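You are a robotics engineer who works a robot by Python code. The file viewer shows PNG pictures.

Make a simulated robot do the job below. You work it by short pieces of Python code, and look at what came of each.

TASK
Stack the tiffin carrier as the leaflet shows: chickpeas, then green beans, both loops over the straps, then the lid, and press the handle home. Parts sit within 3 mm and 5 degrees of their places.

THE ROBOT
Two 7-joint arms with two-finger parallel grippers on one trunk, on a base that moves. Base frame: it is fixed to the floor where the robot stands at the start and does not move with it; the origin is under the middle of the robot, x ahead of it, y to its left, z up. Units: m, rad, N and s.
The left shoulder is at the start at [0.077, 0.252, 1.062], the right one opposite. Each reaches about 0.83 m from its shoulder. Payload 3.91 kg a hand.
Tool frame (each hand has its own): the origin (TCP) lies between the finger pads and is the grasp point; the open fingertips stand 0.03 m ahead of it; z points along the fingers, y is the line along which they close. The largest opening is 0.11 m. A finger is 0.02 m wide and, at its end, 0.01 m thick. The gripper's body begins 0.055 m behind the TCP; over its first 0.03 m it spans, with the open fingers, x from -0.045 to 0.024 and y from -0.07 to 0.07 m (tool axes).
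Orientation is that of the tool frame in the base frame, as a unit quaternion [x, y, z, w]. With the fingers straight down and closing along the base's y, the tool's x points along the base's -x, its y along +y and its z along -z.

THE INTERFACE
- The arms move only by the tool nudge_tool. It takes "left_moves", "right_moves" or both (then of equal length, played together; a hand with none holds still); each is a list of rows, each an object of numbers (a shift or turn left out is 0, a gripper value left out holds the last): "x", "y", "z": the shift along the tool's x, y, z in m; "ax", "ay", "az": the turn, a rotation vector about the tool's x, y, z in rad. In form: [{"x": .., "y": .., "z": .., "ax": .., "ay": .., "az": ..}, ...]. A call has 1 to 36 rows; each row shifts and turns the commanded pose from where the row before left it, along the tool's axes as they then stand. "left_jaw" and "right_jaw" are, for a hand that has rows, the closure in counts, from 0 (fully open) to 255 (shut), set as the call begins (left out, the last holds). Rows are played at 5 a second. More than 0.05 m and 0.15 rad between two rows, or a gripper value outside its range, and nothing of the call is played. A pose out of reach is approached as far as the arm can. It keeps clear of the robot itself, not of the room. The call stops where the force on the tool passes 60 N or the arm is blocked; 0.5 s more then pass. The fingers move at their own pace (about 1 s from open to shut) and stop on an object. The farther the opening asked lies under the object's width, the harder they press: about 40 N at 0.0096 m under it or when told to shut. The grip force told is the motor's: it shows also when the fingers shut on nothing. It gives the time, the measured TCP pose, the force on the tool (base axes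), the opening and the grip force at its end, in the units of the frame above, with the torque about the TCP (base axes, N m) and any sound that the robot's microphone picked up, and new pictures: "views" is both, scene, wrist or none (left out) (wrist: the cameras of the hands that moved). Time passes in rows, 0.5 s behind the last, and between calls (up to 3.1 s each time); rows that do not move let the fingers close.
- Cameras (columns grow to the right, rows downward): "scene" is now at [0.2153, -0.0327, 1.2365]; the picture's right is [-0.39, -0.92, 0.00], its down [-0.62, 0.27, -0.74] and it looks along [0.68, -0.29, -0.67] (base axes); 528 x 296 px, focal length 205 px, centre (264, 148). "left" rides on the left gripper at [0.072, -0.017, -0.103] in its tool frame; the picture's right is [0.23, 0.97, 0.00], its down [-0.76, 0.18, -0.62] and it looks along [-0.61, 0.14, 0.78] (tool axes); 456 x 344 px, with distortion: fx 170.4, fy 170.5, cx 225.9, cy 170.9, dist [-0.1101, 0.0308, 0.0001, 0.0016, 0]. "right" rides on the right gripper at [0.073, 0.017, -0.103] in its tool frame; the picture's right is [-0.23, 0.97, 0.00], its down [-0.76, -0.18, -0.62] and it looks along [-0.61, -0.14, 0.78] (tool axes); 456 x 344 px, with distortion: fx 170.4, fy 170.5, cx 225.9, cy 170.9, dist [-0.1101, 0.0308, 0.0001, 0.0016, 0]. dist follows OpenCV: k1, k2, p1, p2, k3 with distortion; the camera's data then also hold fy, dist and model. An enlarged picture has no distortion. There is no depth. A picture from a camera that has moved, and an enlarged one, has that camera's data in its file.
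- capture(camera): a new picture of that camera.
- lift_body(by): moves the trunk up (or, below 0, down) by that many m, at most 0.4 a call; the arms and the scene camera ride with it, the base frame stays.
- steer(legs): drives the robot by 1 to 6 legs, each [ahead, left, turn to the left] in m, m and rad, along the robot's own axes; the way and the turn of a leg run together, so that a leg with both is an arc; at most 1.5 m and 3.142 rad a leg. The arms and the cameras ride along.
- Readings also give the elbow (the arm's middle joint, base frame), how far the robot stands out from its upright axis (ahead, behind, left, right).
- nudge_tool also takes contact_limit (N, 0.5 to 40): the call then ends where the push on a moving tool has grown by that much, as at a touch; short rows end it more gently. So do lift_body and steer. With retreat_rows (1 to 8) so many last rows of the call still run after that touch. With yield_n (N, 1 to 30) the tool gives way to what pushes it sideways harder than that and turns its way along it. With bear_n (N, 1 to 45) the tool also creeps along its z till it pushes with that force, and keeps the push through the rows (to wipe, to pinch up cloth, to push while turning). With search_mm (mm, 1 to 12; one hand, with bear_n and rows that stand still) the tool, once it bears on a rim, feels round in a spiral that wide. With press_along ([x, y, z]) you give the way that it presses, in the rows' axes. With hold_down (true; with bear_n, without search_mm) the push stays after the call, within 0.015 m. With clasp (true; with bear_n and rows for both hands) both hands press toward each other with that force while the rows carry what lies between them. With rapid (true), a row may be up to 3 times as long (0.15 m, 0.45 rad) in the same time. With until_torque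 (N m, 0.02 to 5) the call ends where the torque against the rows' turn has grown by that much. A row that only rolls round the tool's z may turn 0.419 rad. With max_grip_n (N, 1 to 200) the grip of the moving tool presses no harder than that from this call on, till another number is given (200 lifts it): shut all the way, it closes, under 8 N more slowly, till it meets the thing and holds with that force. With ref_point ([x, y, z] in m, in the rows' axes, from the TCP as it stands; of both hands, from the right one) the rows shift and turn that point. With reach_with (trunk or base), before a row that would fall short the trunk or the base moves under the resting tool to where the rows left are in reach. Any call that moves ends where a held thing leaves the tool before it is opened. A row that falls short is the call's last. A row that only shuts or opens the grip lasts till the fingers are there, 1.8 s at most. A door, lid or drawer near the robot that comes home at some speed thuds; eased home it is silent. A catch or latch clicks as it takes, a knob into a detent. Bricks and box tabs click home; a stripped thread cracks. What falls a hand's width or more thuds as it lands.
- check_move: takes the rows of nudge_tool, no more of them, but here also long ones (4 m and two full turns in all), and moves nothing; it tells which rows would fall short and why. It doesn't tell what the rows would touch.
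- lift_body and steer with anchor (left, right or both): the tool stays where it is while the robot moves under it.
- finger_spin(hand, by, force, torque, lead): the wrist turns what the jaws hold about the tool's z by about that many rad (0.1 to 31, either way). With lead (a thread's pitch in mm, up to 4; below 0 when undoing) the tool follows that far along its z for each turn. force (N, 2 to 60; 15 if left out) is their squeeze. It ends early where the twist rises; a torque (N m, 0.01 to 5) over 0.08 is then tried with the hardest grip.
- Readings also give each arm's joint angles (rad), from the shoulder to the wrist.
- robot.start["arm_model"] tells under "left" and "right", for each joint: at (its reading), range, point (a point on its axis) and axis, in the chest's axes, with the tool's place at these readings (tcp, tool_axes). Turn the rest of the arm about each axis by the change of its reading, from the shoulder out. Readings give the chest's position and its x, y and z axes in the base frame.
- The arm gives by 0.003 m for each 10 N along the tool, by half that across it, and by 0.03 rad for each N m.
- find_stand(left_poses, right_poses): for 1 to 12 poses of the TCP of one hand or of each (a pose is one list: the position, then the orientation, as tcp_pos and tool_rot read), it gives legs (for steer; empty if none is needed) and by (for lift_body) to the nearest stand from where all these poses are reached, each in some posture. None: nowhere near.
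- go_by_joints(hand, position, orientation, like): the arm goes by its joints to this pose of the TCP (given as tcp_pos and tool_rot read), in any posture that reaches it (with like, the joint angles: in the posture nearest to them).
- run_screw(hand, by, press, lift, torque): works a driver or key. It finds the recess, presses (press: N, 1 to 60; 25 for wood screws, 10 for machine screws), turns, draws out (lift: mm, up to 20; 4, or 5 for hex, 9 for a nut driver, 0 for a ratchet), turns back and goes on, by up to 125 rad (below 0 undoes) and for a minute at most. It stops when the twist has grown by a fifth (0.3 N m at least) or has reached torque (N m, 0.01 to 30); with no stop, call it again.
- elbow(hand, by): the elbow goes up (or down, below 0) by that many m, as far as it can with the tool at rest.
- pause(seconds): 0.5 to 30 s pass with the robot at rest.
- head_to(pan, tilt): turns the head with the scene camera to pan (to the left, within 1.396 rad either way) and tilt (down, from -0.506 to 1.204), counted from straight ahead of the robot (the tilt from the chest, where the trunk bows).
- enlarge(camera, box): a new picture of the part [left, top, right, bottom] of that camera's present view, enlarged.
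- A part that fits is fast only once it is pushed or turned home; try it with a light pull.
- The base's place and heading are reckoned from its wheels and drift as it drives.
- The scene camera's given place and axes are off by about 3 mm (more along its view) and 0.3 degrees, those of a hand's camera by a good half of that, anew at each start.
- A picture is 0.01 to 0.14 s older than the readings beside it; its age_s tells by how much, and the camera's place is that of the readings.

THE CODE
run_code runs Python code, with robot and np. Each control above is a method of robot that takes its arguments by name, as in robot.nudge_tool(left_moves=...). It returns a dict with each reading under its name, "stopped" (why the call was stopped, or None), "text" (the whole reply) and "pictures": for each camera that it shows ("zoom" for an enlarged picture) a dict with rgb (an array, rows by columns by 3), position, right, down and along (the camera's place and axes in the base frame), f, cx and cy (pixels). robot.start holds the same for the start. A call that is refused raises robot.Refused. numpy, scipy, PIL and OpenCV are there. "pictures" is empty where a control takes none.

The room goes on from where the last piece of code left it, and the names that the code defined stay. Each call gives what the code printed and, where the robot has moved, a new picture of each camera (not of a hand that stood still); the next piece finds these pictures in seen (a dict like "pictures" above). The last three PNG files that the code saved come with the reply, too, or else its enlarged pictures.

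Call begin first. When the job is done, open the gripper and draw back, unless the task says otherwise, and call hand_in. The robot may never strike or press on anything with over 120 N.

Request:
begin()

```text
The code runs in /workdir/runs/start0.
time_s: 0.0
left_tcp_pos: [0.4914, 0.0423, 1.0597]
left_tool_rot: [0.001, 1.0, 0.0, -0.001]
left_force: [0.9, 0.5, 0.3]
left_moment: [-0.02, 0.01, -0.01]
left_gripper_width: 0.1102
left_gripper_force: 0.0
left_joint angles: [2.419, 0.293, -1.379, 1.546, -1.295, 1.843, -1.824]
left_elbow: [0.3891, 0.3189, 1.1595]
right_tcp_pos: [0.3889, -0.4022, 1.1261]
right_tool_rot: [-0.001, 1.0, 0.0, 0.002]
right_force: [0.1, 0.2, -0.2]
right_moment: [0.02, -0.01, 0.02]
right_gripper_width: 0.1101
right_gripper_force: 0.1
right_joint angles: [0.489, 2.117, 0.494, 1.864, 2.217, -1.745, 0.511]
right_elbow: [0.1154, -0.5275, 1.2456]
trunk travel left (down, up): [-0.325, 0.189]
robot x, y, heading: [-0.0007, 0.0021, -0.003]
stands out: [0.536, 0.311, 0.388, 0.609]
chest position: [0.0604, -0.0002, 1.0736]
chest axes: [[0.8457, 0.0, -0.5337], [0.0, 1.0, 0.0], [0.5337, 0.0, 0.8457]]
head pan, tilt: [-0.405, 0.74]
at 0 s; pictures: scene, right, left
```

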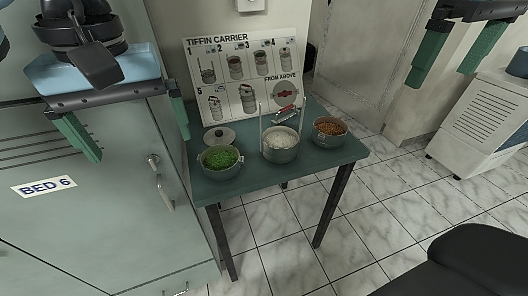

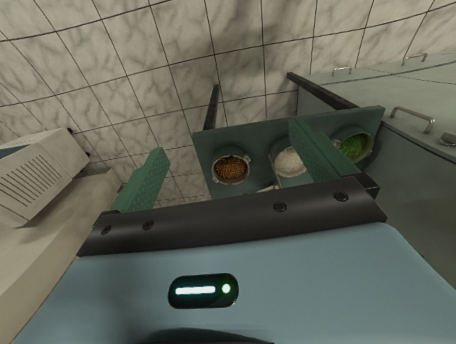

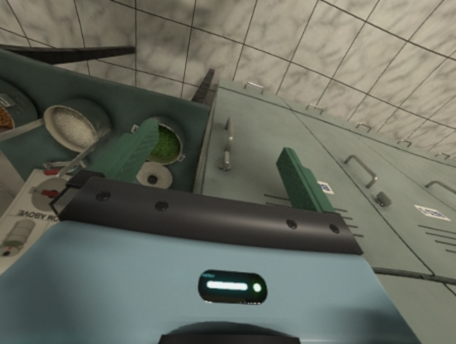

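```python
print(robot.start.keys())
print(robot.start['arm_model'])
r=robot.enlarge(camera='scene',box=[180,25,310,130])
r2=robot.enlarge(camera='scene',box=[190,85,360,190])
from PIL import Image
Image.fromarray(r['pictures']['zoom']['rgb']).save('a.png')
Image.fromarray(r2['pictures']['zoom']['rgb']).save('b.png')
print(r['text'])
print({k:v for k,v in r['pictures']['zoom'].items() if k!='rgb'}, r['pictures']['zoom']['rgb'].shape)
```

```text
dict_keys(['stopped', 'text', 'time_s', 'left_tcp_pos', 'left_tool_rot', 'left_force', 'left_moment', 'left_gripper_width', 'left_gripper_force', 'left_joint angles', 'left_elbow', 'right_tcp_pos', 'right_tool_rot', 'right_force', 'right_moment', 'right_gripper_width', 'right_gripper_force', 'right_joint angles', 'right_elbow', 'trunk travel left (down, up)', 'robot x, y, heading', 'stands out', 'chest position', 'chest axes', 'head pan, tilt', 'pictures', 'arm_model'])
{'left': {'at': [2.41903, 0.29287, -1.37916, 1.54601, -1.29416, 1.84324, -1.82335], 'range': [[-1.15192, 2.96706], [-0.40143, 2.56563], [-2.56563, 2.56563], [0.03491, 2.51327], [-2.86234, 2.86234], [-2.00713, 2.00713], [-3.00197, 3.00197]], 'point': [[0.02, 0.182, 0.0], [0.02, 0.252, 0.0], [0.0832, 0.2808, 0.0717], [0.232, 0.3199, 0.2492], [0.2569, 0.2376, 0.3055], [0.2695, 0.0428, 0.3799], [0.2989, 0.0428, 0.3334]], 'axis': [[0.0, -1.0, 0.0], [-0.7501, 0.0, 0.6613], [-0.6331, -0.2888, -0.7182], [0.7728, -0.1823, -0.6079], [-0.0603, 0.9324, -0.3563], [0.8188, 0.2504, 0.5166], [-0.5336, 0.0001, 0.8457]], 'slides': [False, False, False, False, False, False, False], 'tcp': [0.3709, 0.0428, 0.2192], 'tool_axes': [[-0.8457, -0.0006, -0.5336], [-0.0004, 1.0, -0.0004], [0.5336, -0.0001, -0.8457]]}, 'right': {'at': [0.48817, 2.11674, 0.49445, 1.86331, 2.21622, -1.74481, 0.51173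], 'range': [[-1.15192, 2.96706], [-0.40143, 2.56563], [-2.56563, 2.56563], [0.03491, 2.51327], [-2.86234, 2.86234], [-2.00713, 2.00713], [-3.00197, 3.00197]], 'point': [[0.02, -0.182, 0.0], [0.02, -0.252, 0.0], [-0.0043, -0.3373, 0.0458], [-0.0434, -0.529, 0.1757], [0.0168, -0.504, 0.2552], [0.1489, -0.4033, 0.3818], [0.1784, -0.4033, 0.3353]], 'axis': [[0.0, -1.0, 0.0], [-0.8832, 0.0, -0.4691], [-0.2436, -0.8546, 0.4586], [-0.772, 0.457, 0.4417], [0.6324, 0.4824, 0.6061], [0.4133, -0.8719, 0.2626], [0.5357, -0.0003, -0.8444]], 'slides': [False, False, False, False, False, False, False], 'tcp': [0.2507, -0.4033, 0.2213], 'tool_axes': [[-0.8444, 0.0, -0.5357], [0.0002, 1.0, -0.0003], [0.5357, -0.0003, -0.8444]]}}
2.82 times; it has an f, cx and cy of its own
{'position': array([ 0.2153, -0.0327,  1.2365]), 'right': array([-0.3933, -0.9194,  0.    ]), 'down': array([-0.6201,  0.2652, -0.7383]), 'along': array([ 0.6788, -0.2904, -0.6744]), 'f': 579.0, 'cx': 317.6, 'cy': 346.7, 'age_s': 0.053} (296, 528, 3)
at 0 s; pictures: a.png, b.png
```

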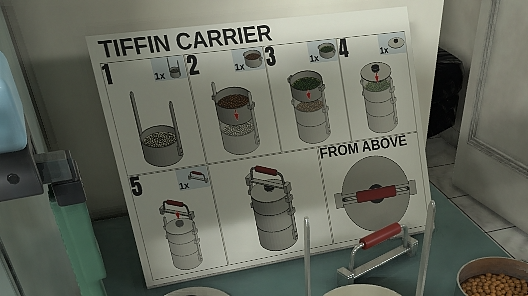

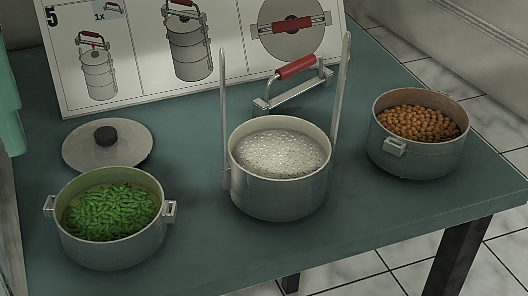

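```python
def zoom(cam,box,name,scale=2):
    r=robot.enlarge(camera=cam,box=box)
    p=r['pictures']['zoom']
    im=Image.fromarray(p['rgb']); im=im.resize((im.width*scale,im.height*scale),Image.LANCZOS); im.save(name)
    return p
z1=zoom('scene',[192,35,302,85],'a.png')
z2=zoom('scene',[195,72,305,128],'b.png')
z3=zoom('scene',[245,90,325,168],'c.png')
```

```text
at 0 s; pictures: a.png, b.png, c.png
```

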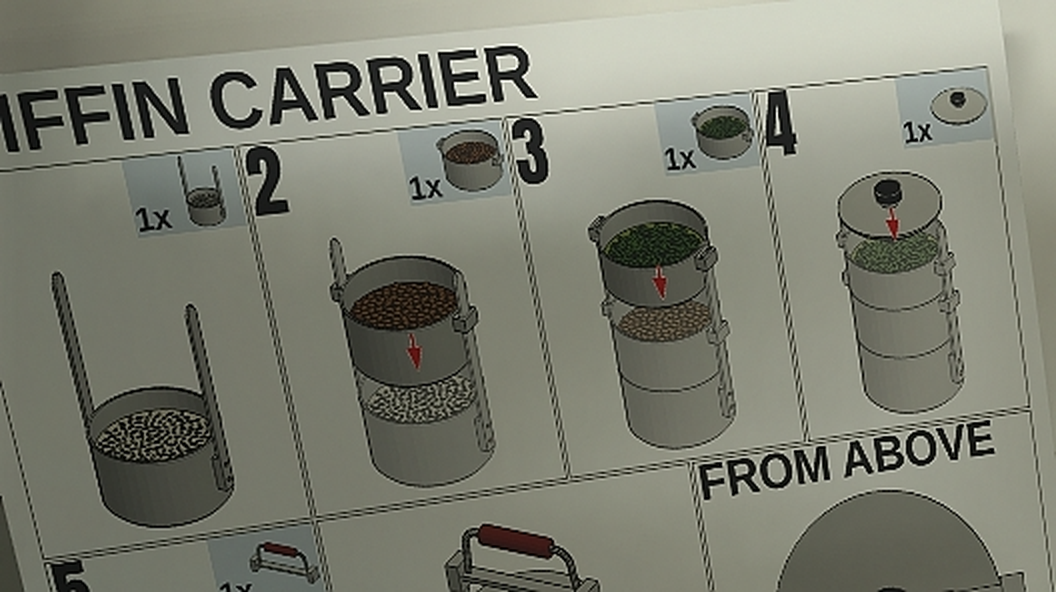

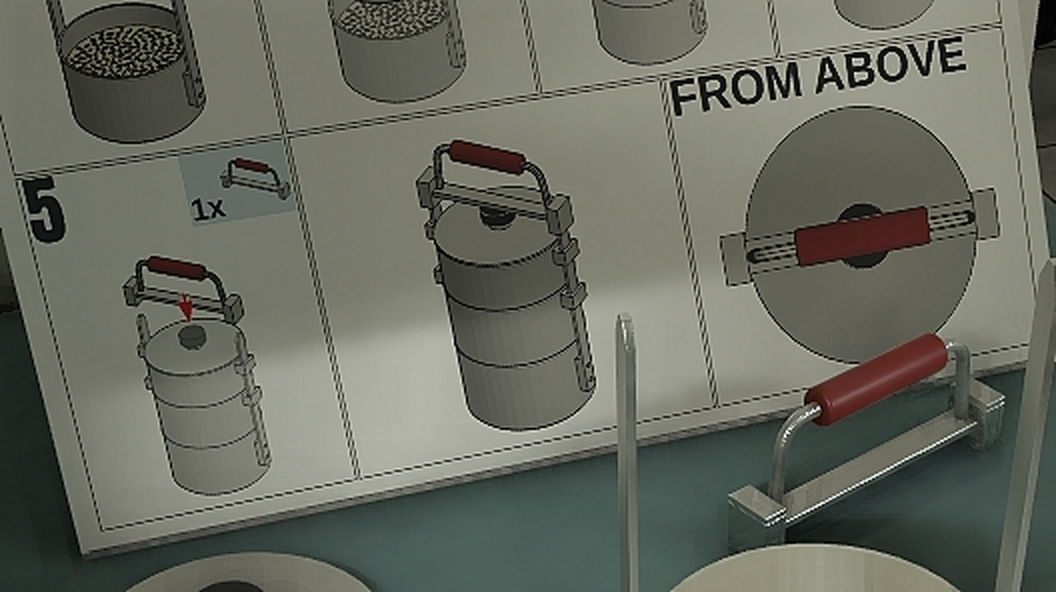

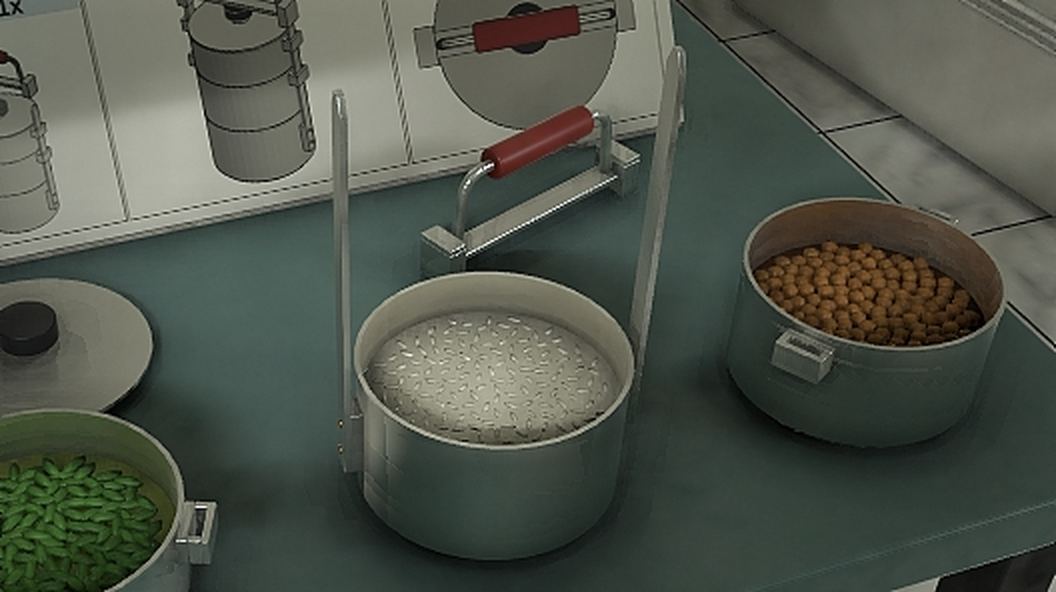

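```python
import cv2, json
from scipy.spatial.transform import Rotation as Rot
from scipy.optimize import least_squares
np.set_printoptions(precision=4,suppress=True)
print({k:v for k,v in robot.start['pictures']['right'].items() if k!='rgb'})
def ray(p,u,v):
    if 'dist' in p and p['dist'] is not None and np.any(p['dist']):
        K=np.array([[p['f'],0,p['cx']],[0,p.get('fy',p['f']),p['cy']],[0,0,1]])
        x,y=cv2.undistortPointsIter(np.array([[[u,v]]],float),K,np.array(p['dist'],float),None,None,(3,100,1e-9))[0,0]
    else:
        x=(u-p['cx'])/p['f']; y=(v-p['cy'])/p['f']
    d=np.array(p['along'])+x*np.array(p['right'])+y*np.array(p['down'])
    return np.array(p['position']),d/np.linalg.norm(d)
def proj(p,X):
    X=np.atleast_2d(X)-np.array(p['position'])
    c=np.stack([X@p['right'],X@p['down'],X@p['along']],1)
    x=c[:,0]/c[:,2];y=c[:,1]/c[:,2]
    if 'dist' in p and p['dist'] is not None and np.any(p['dist']):
        k1,k2,p1,p2,k3=p['dist']; r2=x*x+y*y; k=1+k1*r2+k2*r2**2+k3*r2**3
        x,y=x*k+2*p1*x*y+p2*(r2+2*x*x), y*k+p1*(r2+2*y*y)+2*p2*x*y
    return np.stack([p['cx']+p['f']*x,p['cy']+p.get('fy',p['f'])*y],1)
def onz(p,u,v,z):
    o,d=ray(p,u,v); return o+d*(z-o[2])/d[2]
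def tri(obs):
    A=np.zeros((3,3));b=np.zeros(3);R=[]
    for p,u,v in obs:
        o,d=ray(p,u,v);M=np.eye(3)-np.outer(d,d);A+=M;b+=M@o;R.append((o,M))
    X=np.linalg.solve(A,b)
    return X,[round(float(np.linalg.norm(M@(X-o))),4) for o,M in R]
S0=robot.start['pictures']
print(tri([(S0['scene'],330,126),(S0['right'],231,169)]))
print(tri([(S0['scene'],280.5,137.5),(S0['right'],291,159),(S0['left'],72,124)]))
print(tri([(S0['scene'],218.5,132),(S0['left'],152,180)]))
zr=zoom('right',[190,120,310,210],'a.png')
zl=zoom('left',[20,85,200,220],'b.png')
```

```text
{'position': array([ 0.3173, -0.3871,  1.2294]), 'right': array([ 0.2271,  0.9738, -0.0012]), 'down': array([ 0.7613, -0.1768,  0.6239]), 'along': array([ 0.6072, -0.1426, -0.7816]), 'f': 170.4, 'cx': 225.9, 'cy': 170.9, 'fy': 170.5, 'dist': array([-0.1101,  0.0308,  0.0001,  0.0016,  0.    ]), 'model': 'radial', 'age_s': 0.033}
(array([ 0.6227, -0.4416,  0.8387]), [0.0044, 0.0044])
(array([ 0.6229, -0.2671,  0.8425]), [0.0094, 0.0053, 0.0046])
(array([ 0.7605, -0.1041,  0.8227]), [0.0008, 0.0008])
at 0 s; pictures: a.png, b.png
```

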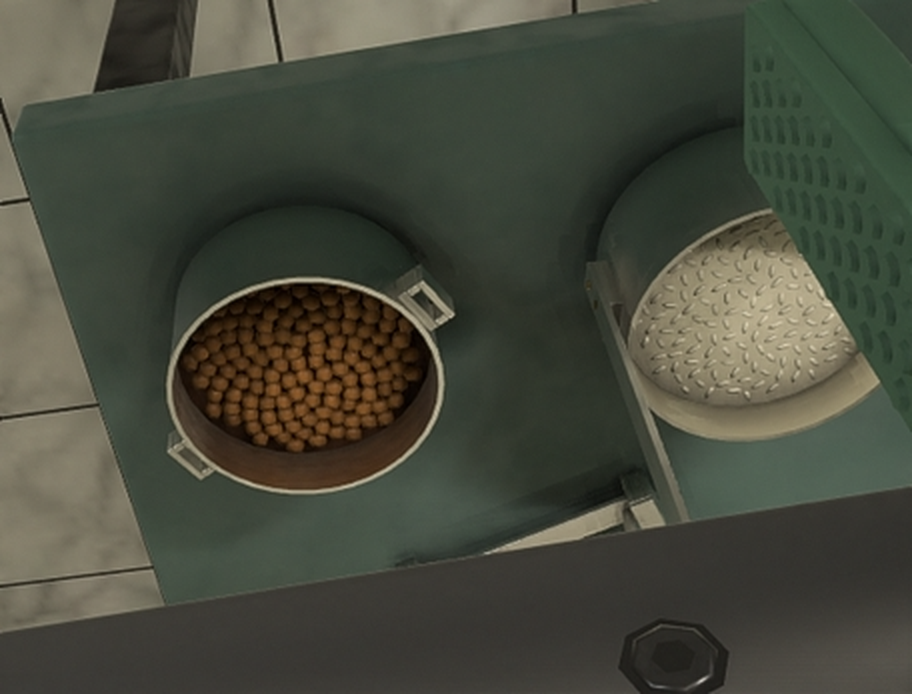

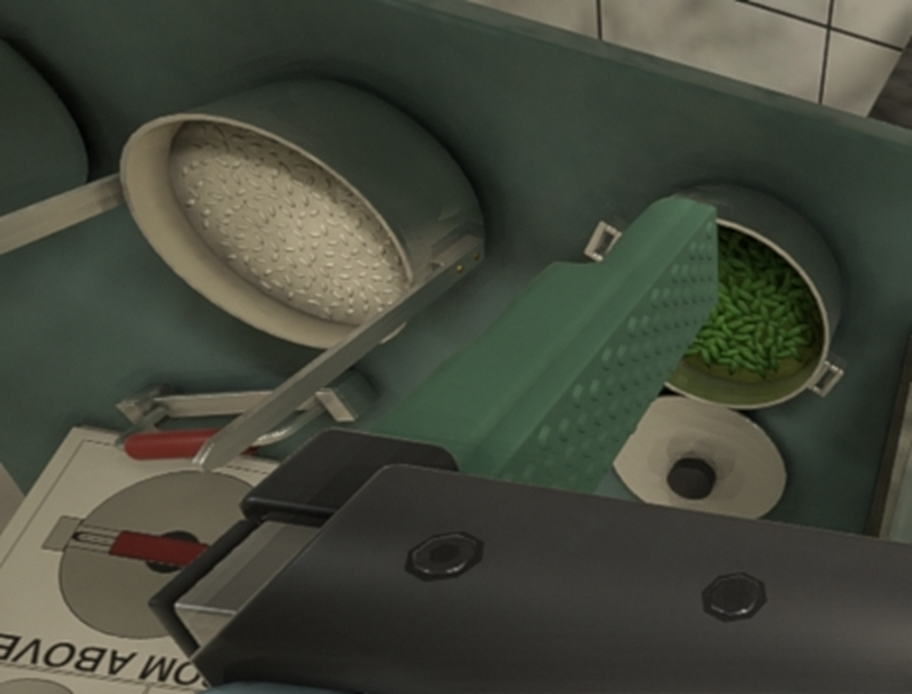

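```python
ims=[]
for pan,tilt in [(0,1.2),(-0.9,1.1),(0.7,0.9),(-0.4,0.1)]:
    r=robot.head_to(pan=pan,tilt=tilt); ims.append(r['pictures']['scene'])
M=np.vstack([np.hstack([ims[0]['rgb'],ims[1]['rgb']]),np.hstack([ims[2]['rgb'],ims[3]['rgb']])])
Image.fromarray(M).save('a.png')
r=robot.head_to(pan=-0.5,tilt=0.72)
print(r['text'])
```

```text
time_s: 8.1
left_tcp_pos: [0.4914, 0.0423, 1.0597]
left_tool_rot: [0.001, 1.0, 0.0, -0.001]
left_force: [0.0, 0.1, 0.0]
left_moment: [0.01, 0.01, 0.01]
left_gripper_width: 0.1102
left_gripper_force: 0.0
left_joint angles: [2.419, 0.293, -1.379, 1.546, -1.295, 1.843, -1.824]
left_elbow: [0.3891, 0.3189, 1.1595]
right_tcp_pos: [0.3889, -0.4022, 1.126]
right_tool_rot: [-0.001, 1.0, 0.0, 0.002]
right_force: [-0.5, 0.9, -0.9]
right_moment: [0.0, -0.02, 0.0]
right_gripper_width: 0.1101
right_gripper_force: 0.1
right_joint angles: [0.489, 2.117, 0.494, 1.864, 2.217, -1.745, 0.511]
right_elbow: [0.1154, -0.5275, 1.2456]
trunk travel left (down, up): [-0.325, 0.189]
robot x, y, heading: [-0.0007, 0.0021, -0.003]
stands out: [0.536, 0.311, 0.388, 0.609]
chest position: [0.0604, -0.0002, 1.0736]
chest axes: [[0.8457, 0.0, -0.5337], [0.0, 1.0, 0.0], [0.5337, 0.0, 0.8457]]
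head pan, tilt: [-0.497, 0.721]
at 8 s; pictures: scene, a.png
```

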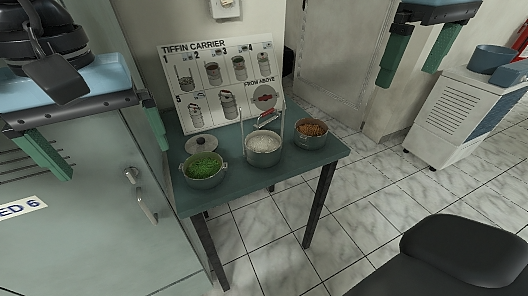

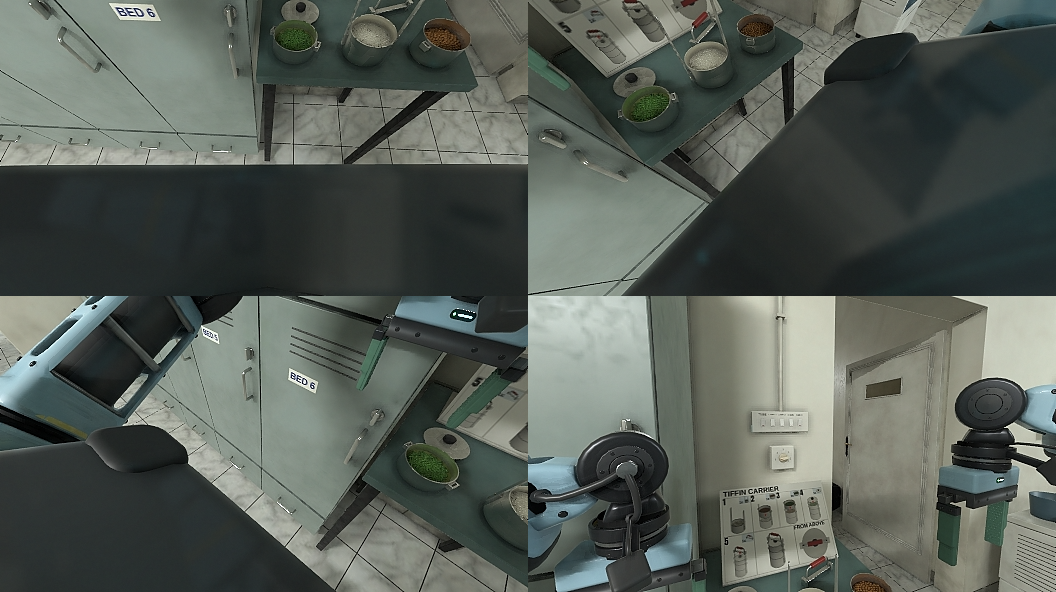

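```python
print(onz(ims[0],256,152,0),onz(ims[0],100,141,0),onz(ims[0],268,160,0),onz(ims[0],346,163,0))
for z in (0.76,0.78,0.80):
    print(z,onz(ims[0],257,83,z),onz(ims[0],477,88,z),onz(S0['scene'],193,202,z),onz(S0['scene'],370,152,z),onz(S0['scene'],307,92,z))
print(tri([(S0['scene'],370,152),(S0['right'],192.5,134)]))
print(tri([(S0['scene'],193,202),(S0['right'],384,106)]))
print(onz(S0['scene'],222,281,0),onz(S0['left'],219,81,0))
for i in ims: print(i['position'])
```

```text
[0.6344 0.0493 0.    ] [0.7102 1.0441 0.    ] [ 0.582  -0.0251  0.    ] [ 0.5622 -0.5018  0.    ]
0.76 [0.5507 0.018  0.76  ] [ 0.5341 -0.5572  0.76  ] [0.5729 0.0206 0.76  ] [ 0.5361 -0.5583  0.76  ] [ 0.9863 -0.5919  0.76  ]
0.78 [0.5347 0.0172 0.78  ] [ 0.5188 -0.5321  0.78  ] [0.5579 0.0184 0.78  ] [ 0.5227 -0.5362  0.78  ] [ 0.9539 -0.5684  0.78  ]
0.8 [0.5186 0.0164 0.8   ] [ 0.5035 -0.507   0.8   ] [0.5429 0.0161 0.8   ] [ 0.5092 -0.5141  0.8   ] [ 0.9216 -0.5449  0.8   ]
(array([ 0.5136, -0.5298,  0.7856]), [0.0047, 0.0047])
(array([0.5511, 0.0163, 0.7768]), [0.0075, 0.0075])
[0.5991 0.0417 0.    ] [0.6266 0.0288 0.    ]
[ 0.1945 -0.0001  1.2039]
[ 0.1779 -0.0493  1.2099]
[0.1966 0.0486 1.2239]
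[ 0.2234 -0.0358  1.2948]
at 8 s; pictures: none, as the robot has not moved
```

```python
ST={'last':r}
def upd(r):
    ST['last']=r; return r
def pose(hand,r=None):
    r=r or ST['last']
    return np.array(r[hand+'_tcp_pos'],float),Rot.from_quat(r[hand+'_tool_rot'])
def down(yaw):
    # fingers down; yaw 0: tool x=-X, y=+Y ; yaw about base z in degrees
    return Rot.from_euler('z',yaw,degrees=True)*Rot.from_quat([0,1,0,0])
def mkrows(p0,R0,p1,R1,step=0.03,astep=0.1):
    dr=(R0.inv()*R1).as_rotvec()
    n=max(1,int(np.ceil(max(np.linalg.norm(p1-p0)/step,np.linalg.norm(dr)/astep))))
    rows=[]
    for i in range(n):
        Ri=R0*Rot.from_rotvec(dr*i/n)
        d=Ri.inv().apply((p1-p0)/n); a=dr/n
        rows.append(dict(x=float(d[0]),y=float(d[1]),z=float(d[2]),ax=float(a[0]),ay=float(a[1]),az=float(a[2])))
    return rows
def brief(r,hand):
    p,R=pose(hand,r)
    x=R.apply([1,0,0]); z=R.apply([0,0,1])
    print(hand,'t',r['time_s'],'p',p,'yaw %.2f'%np.degrees(np.arctan2(-x[1],-x[0])),'z',z,'F',r[hand+'_force'],'M',r[hand+'_moment'],'w',r[hand+'_gripper_width'],'g',r[hand+'_gripper_force'],'stop',r['stopped'])
    extra=[l for l in r['text'].split('\n') if not l.startswith(('time_s','left_','right_','trunk travel','robot x','stands out','chest','head pan'))]
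    if extra: print('   ',extra)
def goto(hand,p1,R1=None,step=0.03,astep=0.1,jaw=None,quiet=False,**kw):
    p0,R0=pose(hand); p1=np.array(p1,float); R1=R0 if R1 is None else R1
    rows=mkrows(p0,R0,p1,R1,step,astep)
    for i in range(0,len(rows),36):
        a={hand+'_moves':rows[i:i+36]}
        if jaw is not None: a[hand+'_jaw']=int(jaw)
        r=upd(robot.nudge_tool(**a,**kw))
        if r['stopped']: break
    if not quiet: brief(r,hand)
    return r
def chk(hand,wps):
    p0,R0=pose(hand); rows=[]
    for p1,R1 in wps:
        p1=np.array(p1,float); rows+=mkrows(p0,R0,p1,R1,1.0,1.0); p0,R0=p1,R1
    r=robot.check_move(**{hand+'_moves':rows}); print(r['text']); return r
chk('left',[((0.33,0.25,1.06),down(0))])
chk('left',[((0.30,0.33,1.0),down(0))])
q=lambda y:list(down(y).as_quat())
print(robot.find_stand(right_poses=[[0.76,-0.10,0.81]+q(0),[0.76,-0.35,0.85]+q(0),[0.69,-0.27,1.10]+q(90),[0.69,-0.27,0.91]+q(90),[0.68,-0.44,0.85]+q(90),[0.68,-0.1,0.85]+q(90)])['text'])
```

```text
every row is in reach
every row is in reach
legs: [[0.225, 0.0, 0.0]]
by: 0.0
at 8 s; pictures: scene
```

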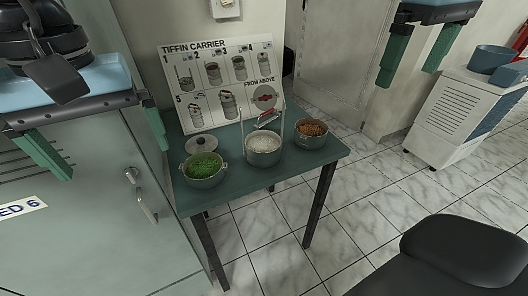

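```python
r=goto('left',(0.33,0.20,1.03),down(0))
r=goto('left',(0.24,0.33,0.93),down(0))
r=goto('right',(0.28,-0.42,1.12),down(0))
print(r['text'])
```

```text
left t 10.2 p [0.3273 0.2005 1.0294] yaw -0.11 z [-0.    -0.002 -1.   ] F [0.5, 0.3, -0.4] M [0.02, 0.03, 0.01] w 0.1102 g 0.1 stop None
    ["left joints allow a turn about the tool's z of: [1.396, -4.712]"]
left t 11.2 p [0.3003 0.2435 0.9973] yaw -0.11 z [-0.002  0.    -1.   ] F [-0.4, -0.1, -0.3] M [-0.01, -0.02, -0.02] w 0.1102 g 0.1 stop None
    ['left hand out of reach, approached as far as the arm can: row 3 (row 3: joint 4 at its end (1 is at the shoulder); short by 0.02 m and 0.0 rad)', "left joints allow a turn about the tool's z of: [1.396, -4.712]"]
right t 12.4 p [ 0.2791 -0.4176  1.1217] yaw 0.11 z [ 0.006  0.    -1.   ] F [0.2, -0.6, 0.1] M [-0.01, 0.01, 0.02] w 0.1101 g 0.0 stop None
    ["right joints allow a turn about the tool's z of: [2.793, -3.665]"]
time_s: 12.4
left_tcp_pos: [0.3003, 0.2442, 0.9983]
left_tool_rot: [0.0, 1.0, 0.0, -0.001]
left_force: [0.0, 0.3, 0.4]
left_moment: [-0.03, -0.02, 0.0]
left_gripper_width: 0.1102
left_gripper_force: 0.1
left_joint angles: [2.494, 1.126, -1.403, 2.512, -1.077, 1.724, -1.702]
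left_elbow: [0.2339, 0.5397, 1.1261]
right_tcp_pos: [0.2791, -0.4176, 1.1217]
right_tool_rot: [-0.001, 1.0, 0.0, 0.003]
right_force: [0.2, -0.6, 0.1]
right_moment: [-0.01, 0.01, 0.02]
right_gripper_width: 0.1101
right_gripper_force: 0.0
right_joint angles: [1.143, 2.032, 0.051, 2.14, 2.286, -1.862, 0.55]
right_elbow: [0.0196, -0.5492, 1.2027]
right joints allow a turn about the tool's z of: [2.793, -3.665]
trunk travel left (down, up): [-0.325, 0.189]
robot x, y, heading: [-0.0007, 0.0021, -0.003]
stands out: [0.401, 0.312, 0.605, 0.629]
chest position: [0.0593, -0.0005, 1.0726]
chest axes: [[0.8456, 0.0001, -0.5339], [-0.0001, 1.0, 0.0], [0.5339, 0.0, 0.8456]]
head pan, tilt: [-0.497, 0.723]
at 12 s; pictures: scene, right, left
```

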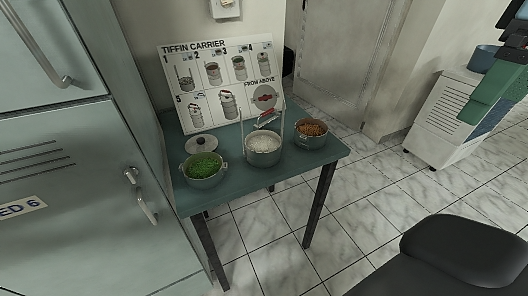

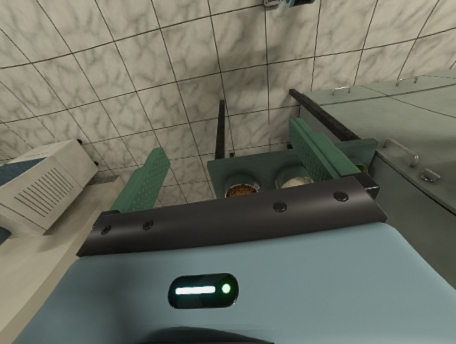

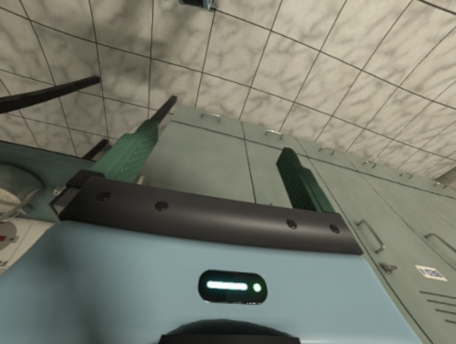

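```python
chk('left',[((0.30,0.35,0.85),down(0)),((0.18,0.40,0.68),down(0))])
chk('left',[((0.28,0.42,0.95),down(20)),((0.15,0.50,0.85),down(40))])
print(onz(seen['right'],290,5,0.15),onz(seen['right'],290,5,0.0),onz(seen['left'],198,8,0.15))
```

```text
left hand would fall short: row 1, 2 (row 1: joint 4 at its end (1 is at the shoulder); short by 0.178 m and 0.0 rad; another posture of the arm reaches the last pose; with reach_with the robot looks for a place from which the rows are in reach)
left hand would fall short: row 1, 2 (row 1: joint 4 at its end (1 is at the shoulder); short by 0.172 m and 0.332 rad; another posture of the arm reaches the last pose; with reach_with the robot looks for a place from which the rows are in reach)
[ 0.1254 -0.0667  0.15  ] [ 0.1143 -0.02    0.    ] [0.1296 0.0791 0.15  ]
at 12 s; pictures: scene
```

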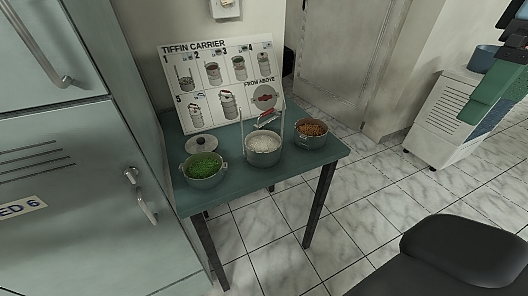

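```python
r=upd(robot.head_to(pan=1.39,tilt=0.4))
Image.fromarray(r['pictures']['scene']['rgb']).save('a.png')
r=upd(robot.head_to(pan=-0.5,tilt=0.72))
chk('left',[((0.33,0.42,1.0),down(20)),((0.20,0.60,0.95),down(50))])
chk('left',[((0.33,0.42,1.0),down(20)),((0.25,0.55,0.95),down(40)),((0.15,0.55,0.75),down(50))])
```

```text
every row is in reach
every row is in reach
at 17 s; pictures: scene, a.png
```

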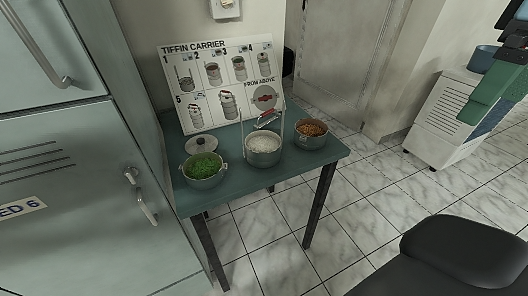

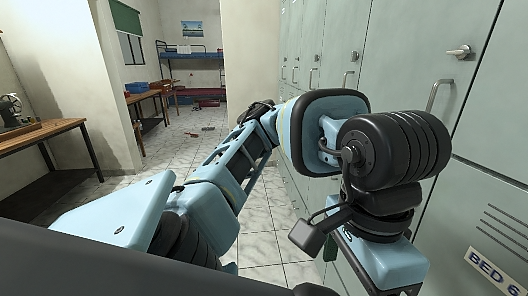

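```python
r=goto('left',(0.33,0.42,1.0),down(20))
r=goto('left',(0.18,0.60,0.95),down(50))
print(r['text'])
```

```text
left t 18.7 p [0.3307 0.419  1.0022] yaw 20.39 z [-0.002  -0.0004 -1.    ] F [-0.2, 0.0, -1.0] M [0.01, -0.02, 0.02] w 0.1102 g 0.0 stop None
    ["left joints allow a turn about the tool's z of: [0.873, -5.061]"]
left t 21.1 p [0.1817 0.6011 0.9491] yaw 49.65 z [ 0.0054  0.0025 -1.    ] F [-0.5, -0.1, 0.0] M [-0.03, -0.01, 0.02] w 0.1102 g 0.0 stop None
    ["left joints allow a turn about the tool's z of: [0.524, -5.76]"]
time_s: 21.1
left_tcp_pos: [0.1817, 0.6011, 0.9491]
left_tool_rot: [-0.42, 0.908, 0.0, 0.003]
left_force: [-0.5, -0.1, 0.0]
left_moment: [-0.03, -0.01, 0.02]
left_gripper_width: 0.1102
left_gripper_force: 0.0
left_joint angles: [1.97, 2.286, -1.279, 2.098, -1.395, 1.656, -2.438]
left_elbow: [-0.113, 0.5229, 1.1054]
right_tcp_pos: [0.2797, -0.4173, 1.1218]
right_tool_rot: [-0.001, 1.0, 0.0, 0.0]
right_force: [-0.4, 0.8, -0.4]
right_moment: [-0.03, 0.0, 0.0]
right_gripper_width: 0.1101
right_gripper_force: 0.0
right_joint angles: [1.14, 2.039, 0.038, 2.145, 2.285, -1.85, 0.546]
right_elbow: [0.0167, -0.5485, 1.2087]
left joints allow a turn about the tool's z of: [0.524, -5.76]
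trunk travel left (down, up): [-0.325, 0.189]
robot x, y, heading: [-0.0007, 0.0021, -0.003]
stands out: [0.4, 0.311, 0.656, 0.628]
chest position: [0.0592, -0.0005, 1.0765]
chest axes: [[0.8471, 0.0, -0.5314], [0.0, 1.0, 0.0], [0.5314, 0.0, 0.8471]]
head pan, tilt: [-0.497, 0.721]
at 21 s; pictures: scene, left
```

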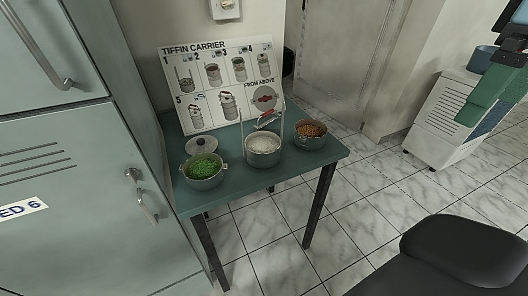

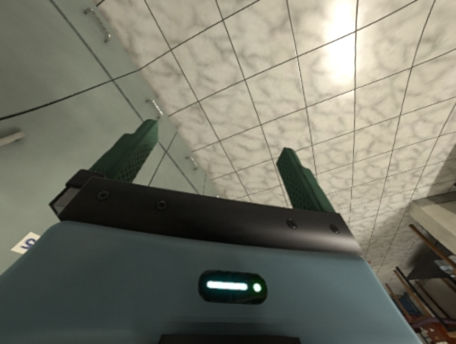

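```python
r=goto('right',(0.24,-0.50,1.12),down(0))
print(r['stands out'])
```

```text
right t 22.3 p [ 0.2378 -0.5011  1.1188] yaw 0.11 z [ 0.002  0.002 -1.   ] F [0.3, 0.5, -0.6] M [0.0, 0.0, 0.02] w 0.1101 g 0.0 stop None
    ["right joints allow a turn about the tool's z of: [2.967, -3.142]"]
[0.401, 0.312, 0.656, 0.59]
at 22 s; pictures: scene, right
```

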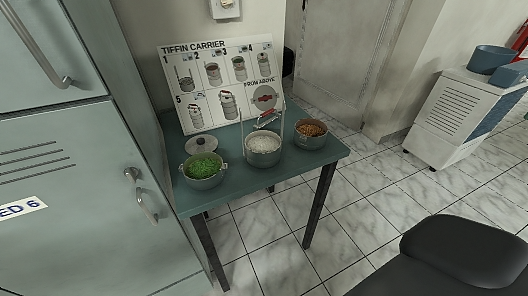

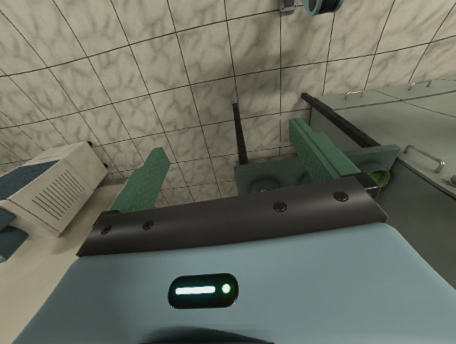

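```python
chk('right',[((0.28,-0.50,1.12),down(100))])
r=goto('right',(0.28,-0.50,1.12),down(100))
```

```text
every row is in reach
right t 26.3 p [ 0.2811 -0.5012  1.1221] yaw 99.98 z [-0.0069 -0.002  -1.    ] F [0.4, -0.3, -0.2] M [0.02, 0.0, 0.0] w 0.1101 g 0.1 stop None
    ["right joints allow a turn about the tool's z of: [4.712, -1.571]"]
at 26 s; pictures: scene, right
```

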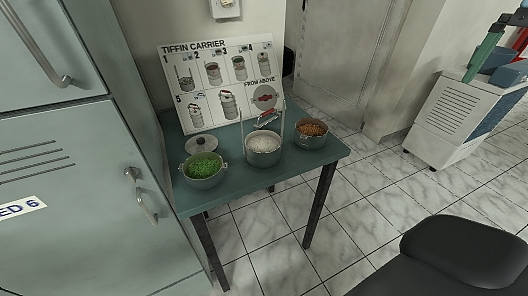

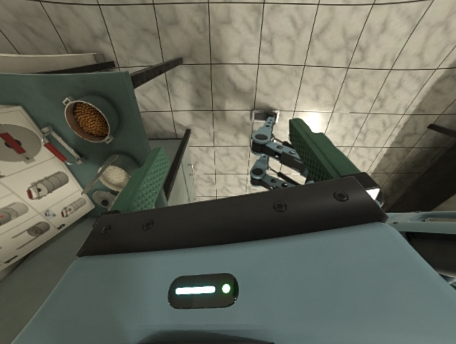

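```python
Rt=down(90)*Rot.from_euler('y',-60,degrees=True)
print(Rt.apply([0,0,1]))
c=chk('right',[((0.36,-0.42,1.22),Rt)])
if 'every row' in c['text']:
    r=goto('right',(0.36,-0.42,1.22),Rt)
```

```text
[ 0.     0.866 -0.5  ]
every row is in reach
right t 29.0 p [ 0.3586 -0.4205  1.2189] yaw 90.43 z [ 0.0093  0.8658 -0.5002] F [-0.3, 0.1, 0.2] M [0.0, 0.02, 0.0] w 0.1101 g 0.0 stop None
    ["right joints allow a turn about the tool's z of: [4.014, -1.92]"]
at 29 s; pictures: scene, right
```

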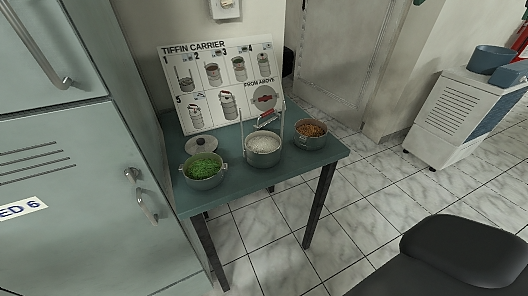

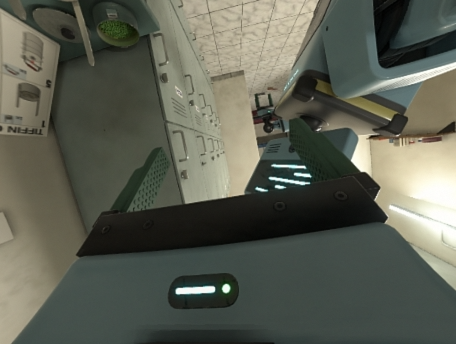

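```python
r=goto('right',(0.38,-0.45,1.12),down(20))
r=upd(robot.lift_body(by=0.08)); print(r['text'])
```

```text
right t 32.6 p [ 0.3811 -0.4493  1.1212] yaw 19.92 z [-0.002  -0.0003 -1.    ] F [-0.2, -0.7, -0.2] M [-0.04, -0.02, 0.06] w 0.1101 g 0.1 stop None
    ["right joints allow a turn about the tool's z of: [3.316, -3.142]"]
time_s: 34.1
left_tcp_pos: [0.1806, 0.6004, 1.0286]
left_tool_rot: [-0.421, 0.907, 0.001, 0.002]
left_force: [-0.1, 0.3, -0.1]
left_moment: [0.03, 0.0, -0.03]
left_gripper_width: 0.1102
left_gripper_force: 0.0
left_joint angles: [1.395, 2.367, -1.136, 2.086, -1.204, 1.323, -2.503]
left_elbow: [-0.1036, 0.5001, 1.2817]
right_tcp_pos: [0.3818, -0.4503, 1.2005]
right_tool_rot: [-0.175, 0.985, 0.0, -0.001]
right_force: [0.1, -0.9, -0.4]
right_moment: [0.0, 0.01, 0.0]
right_gripper_width: 0.1101
right_gripper_force: 0.0
right_joint angles: [0.438, 2.091, 0.37, 1.782, 2.162, -1.756, 0.021]
right_elbow: [0.0973, -0.533, 1.3144]
trunk travel left (down, up): [-0.405, 0.109]
robot x, y, heading: [-0.0007, 0.0021, -0.003]
stands out: [0.43, 0.289, 0.655, 0.612]
chest position: [0.0445, 0.0, 1.1513]
chest axes: [[0.8966, 0.0, -0.4428], [0.0, 1.0, 0.0001], [0.4428, 0.0, 0.8966]]
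head pan, tilt: [-0.497, 0.721]
at 34 s; pictures: scene, right, left
```

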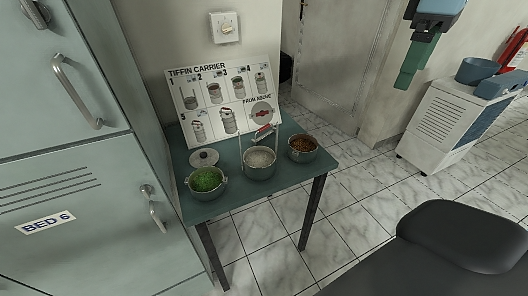

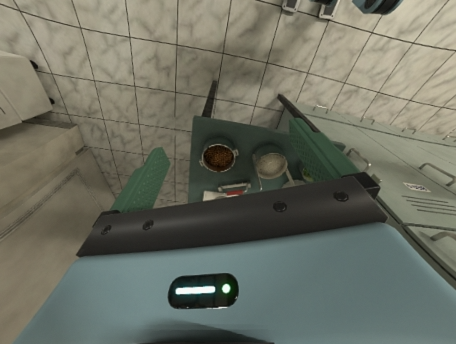

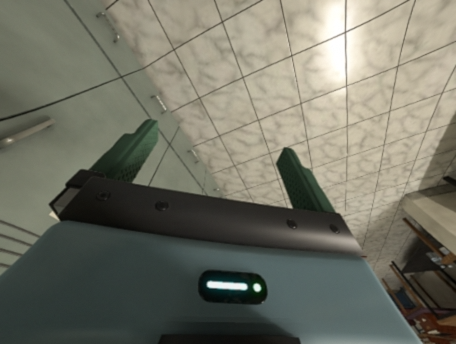

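```python
zs=zoom('scene',[180,118,330,202],'a.png')
zr2=zoom('right',[190,130,310,210],'b.png',1)
```

```text
at 34 s; pictures: a.png, b.png
```

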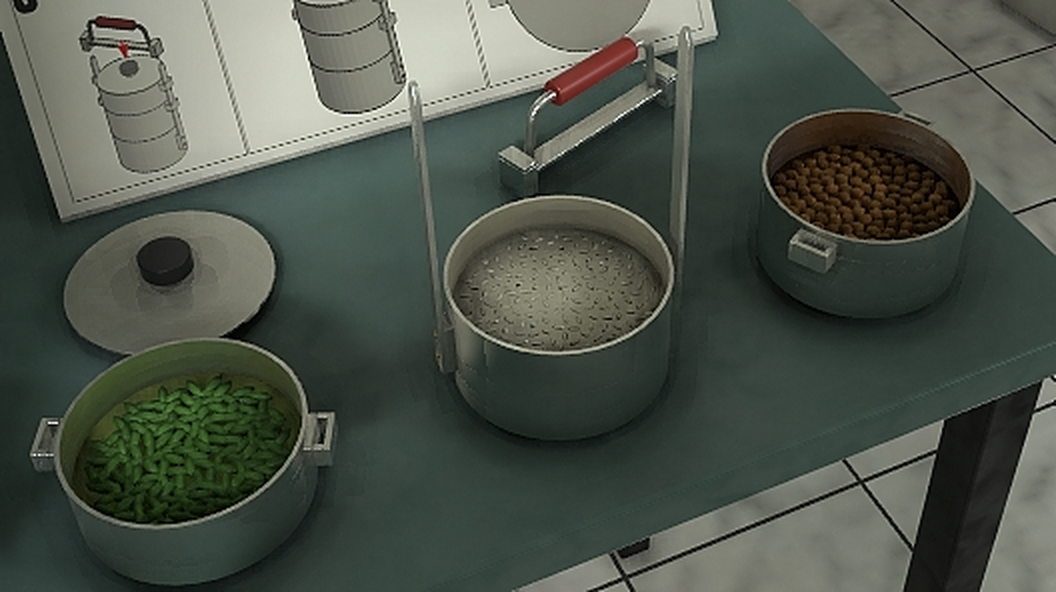

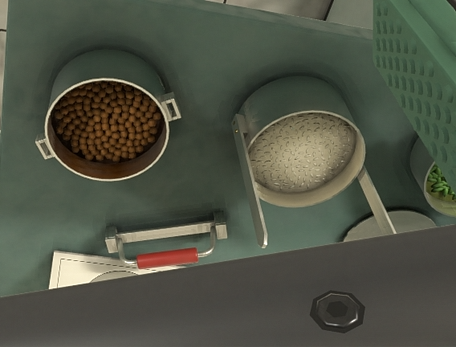

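```python
s=lambda u,v:(zs,u/2,v/2)
print('tipR',tri([s(686,28),(zr2,265,246),(z3,678/2,48/2)]))
print('tipL',tri([s(413,82),(z3,338/2,92/2),(zl,203/2,466/2)]))
print('loop near',tri([s(813,240),(zr2,171,109),(zr,424/2,303/2),(z3,803/2,345/2)]))
print('loop far',tri([(zr2,44,149),(zr,190/2,456/2),s(915,117)]))
print('hL',tri([s(516,157),(zr2,221,231)]),'hR',tri([s(664,70),(zr2,112,246)]))
def circ(p,pts,z,sc=1):
    P=np.array([onz(p,u/sc,v/sc,z) for u,v in pts])[:,:2]
    A=np.c_[2*P,np.ones(len(P))];c=np.linalg.lstsq(A,(P**2).sum(1),rcond=None)[0]
    R=np.sqrt(c[2]+c[0]**2+c[1]**2); return c[:2],R,np.abs(np.linalg.norm(P-c[:2],axis=1)-R).max()
for z in (0.83,0.84,0.85):
    print(z,circ(zs,[(762,170),(860,109),(974,185),(875,242),(800,220)],z,2),circ(zr2,[(46,128),(105,78),(171,132),(110,181)],z))
    print('  base',circ(zs,[(443,275),(560,196),(678,275),(560,355)],z,2),'beans',circ(zs,[(55,452),(200,338),(310,415),(155,527)],z,2),onz(zs,45/2,438/2,z-0.005),onz(zs,322/2,432/2,z-0.005))
```

```text
tipR (array([ 0.6219, -0.3236,  0.9728]), [0.0008, 0.0018, 0.0011])
tipL (array([ 0.6409, -0.2042,  0.9735]), [0.0009, 0.0005, 0.0009])
loop near (array([ 0.5984, -0.3911,  0.8361]), [0.003, 0.0018, 0.0038, 0.0027])
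loop far (array([ 0.6534, -0.4992,  0.8357]), [0.0004, 0.0036, 0.004])
hL (array([ 0.7658, -0.3076,  0.8036]), [0.002, 0.002]) hR (array([ 0.7978, -0.4233,  0.8062]), [0.0002, 0.0002])
0.83 (array([ 0.6382, -0.4537]), np.float64(0.05581316819095906), np.float64(0.0002680431879316589)) (array([ 0.6318, -0.4425]), np.float64(0.05627459854825334), np.float64(0.00014310329514182624))
  base (array([ 0.6486, -0.2743]), np.float64(0.057408180202557266), np.float64(0.0006608576082966916)) beans (array([ 0.6396, -0.0816]), np.float64(0.054623792042121554), np.float64(0.0005519012990302594)) [ 0.6672 -0.0257  0.825 ] [ 0.6118 -0.135   0.825 ]
0.84 (array([ 0.629 , -0.4454]), np.float64(0.054683118217454925), np.float64(0.00026261611387874)) (array([ 0.6249, -0.4428]), np.float64(0.05508360175357726), np.float64(0.00014007465397056218))
  base (array([ 0.6392, -0.2695]), np.float64(0.05624583599922286), np.float64(0.0006474772153332586)) beans (array([ 0.6304, -0.0807]), np.float64(0.05351782338364729), np.float64(0.0005407269459437314)) [ 0.6576 -0.026   0.835 ] [ 0.6032 -0.1331  0.835 ]
0.85 (array([ 0.6199, -0.437 ]), np.float64(0.053553068243963685), np.float64(0.0002571890398119156)) (array([ 0.618 , -0.4432]), np.float64(0.053892604958905646), np.float64(0.00013704601280424555))
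  base (array([ 0.6298, -0.2648]), np.float64(0.05508349179589289), np.float64(0.0006340968223751409)) beans (array([ 0.6212, -0.0799]), np.float64(0.05241185472516895), np.float64(0.0005295525928525821)) [ 0.6479 -0.0263  0.845 ] [ 0.5947 -0.1312  0.845 ]
at 34 s; pictures: none, as the robot has not moved
```

```python
r=goto('right',(0.33,-0.47,1.18),down(60))
print(r['stands out'])
r=upd(robot.steer(legs=[[0.15,-0.02,0]])); print(r['text'])
```

```text
right t 36.0 p [ 0.3302 -0.4684  1.1803] yaw 60.26 z [-0.001   0.0017 -1.    ] F [-1.0, 0.2, -0.2] M [0.01, -0.01, 0.01] w 0.1101 g 0.1 stop None
    ["right joints allow a turn about the tool's z of: [4.014, -2.443]"]
[0.396, 0.289, 0.655, 0.626]
time_s: 38.0
left_tcp_pos: [0.3292, 0.5819, 1.0271]
left_tool_rot: [-0.422, 0.907, 0.0, 0.003]
left_force: [-0.4, -0.9, -0.1]
left_moment: [-0.01, -0.01, -0.02]
left_gripper_width: 0.1102
left_gripper_force: 0.2
left_joint angles: [1.396, 2.367, -1.138, 2.086, -1.206, 1.323, -2.501]
left_elbow: [0.0422, 0.4855, 1.2842]
right_tcp_pos: [0.4803, -0.4884, 1.18]
right_tool_rot: [-0.5, 0.866, 0.001, 0.001]
right_force: [-0.5, -1.0, 0.3]
right_moment: [0.04, 0.01, 0.01]
right_gripper_width: 0.1101
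right_gripper_force: 0.0
right_joint angles: [0.787, 2.03, 0.059, 1.934, 2.136, -1.772, -0.689]
right_elbow: [0.1946, -0.572, 1.2949]
trunk travel left (down, up): [-0.406, 0.109]
robot x, y, heading: [0.1499, -0.0204, -0.0]
stands out: [0.396, 0.289, 0.655, 0.626]
chest position: [0.1923, -0.0206, 1.1508]
chest axes: [[0.8972, 0.0014, -0.4415], [-0.0015, 1.0, -0.0001], [0.4415, 0.0007, 0.8972]]
head pan, tilt: [-0.497, 0.721]
at 38 s; pictures: scene, right, left
```

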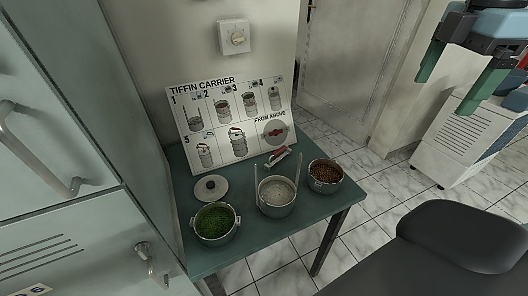

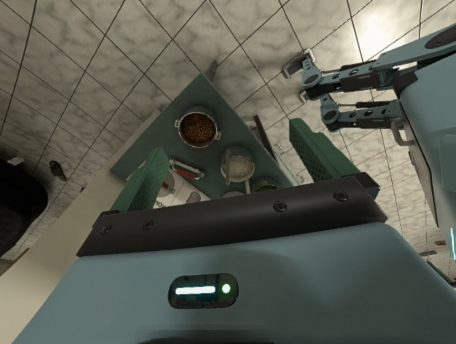

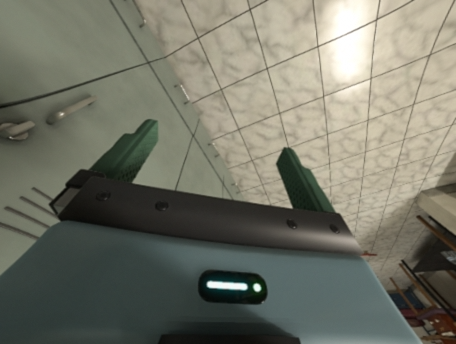

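```python
chk('right',[((0.577,-0.467,1.05),down(117)),((0.577,-0.467,0.85),down(117)),((0.577,-0.467,1.07),down(117)),((0.58,-0.255,1.07),down(81)),((0.58,-0.255,0.91),down(81)),((0.58,-0.255,1.07),down(81)),
 ((0.577,-0.055,1.0),down(63)),((0.577,-0.055,0.85),down(63)),((0.577,-0.055,1.07),down(63)),((0.58,-0.255,1.07),down(81))])
chk('right',[((0.63,-0.26,1.07),down(81)),((0.76,-0.10,1.0),down(81)),((0.76,-0.10,0.81),down(81)),((0.76,-0.10,1.0),down(81)),((0.63,-0.26,1.07),down(81)),((0.63,-0.26,0.97),down(81)),((0.63,-0.26,1.07),down(81)),((0.782,-0.365,1.0),down(105)),((0.782,-0.365,0.84),down(105))])
r=upd(robot.head_to(pan=-0.65,tilt=0.85))
```

```text
right hand would fall short: row 7, 8, 9, 10 (row 7: joint 2 at its end (1 is at the shoulder); short by 0.082 m and 0.122 rad; another posture of the arm reaches the last pose; with reach_with the robot looks for a place from which the rows are in reach)
right hand would fall short: row 2, 3, 4, 5 (row 2: joint 2 at its end (1 is at the shoulder); short by 0.116 m and 0.0 rad; another posture of the arm reaches the last pose; with reach_with the robot looks for a place from which the rows are in reach)
at 39 s; pictures: scene
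```

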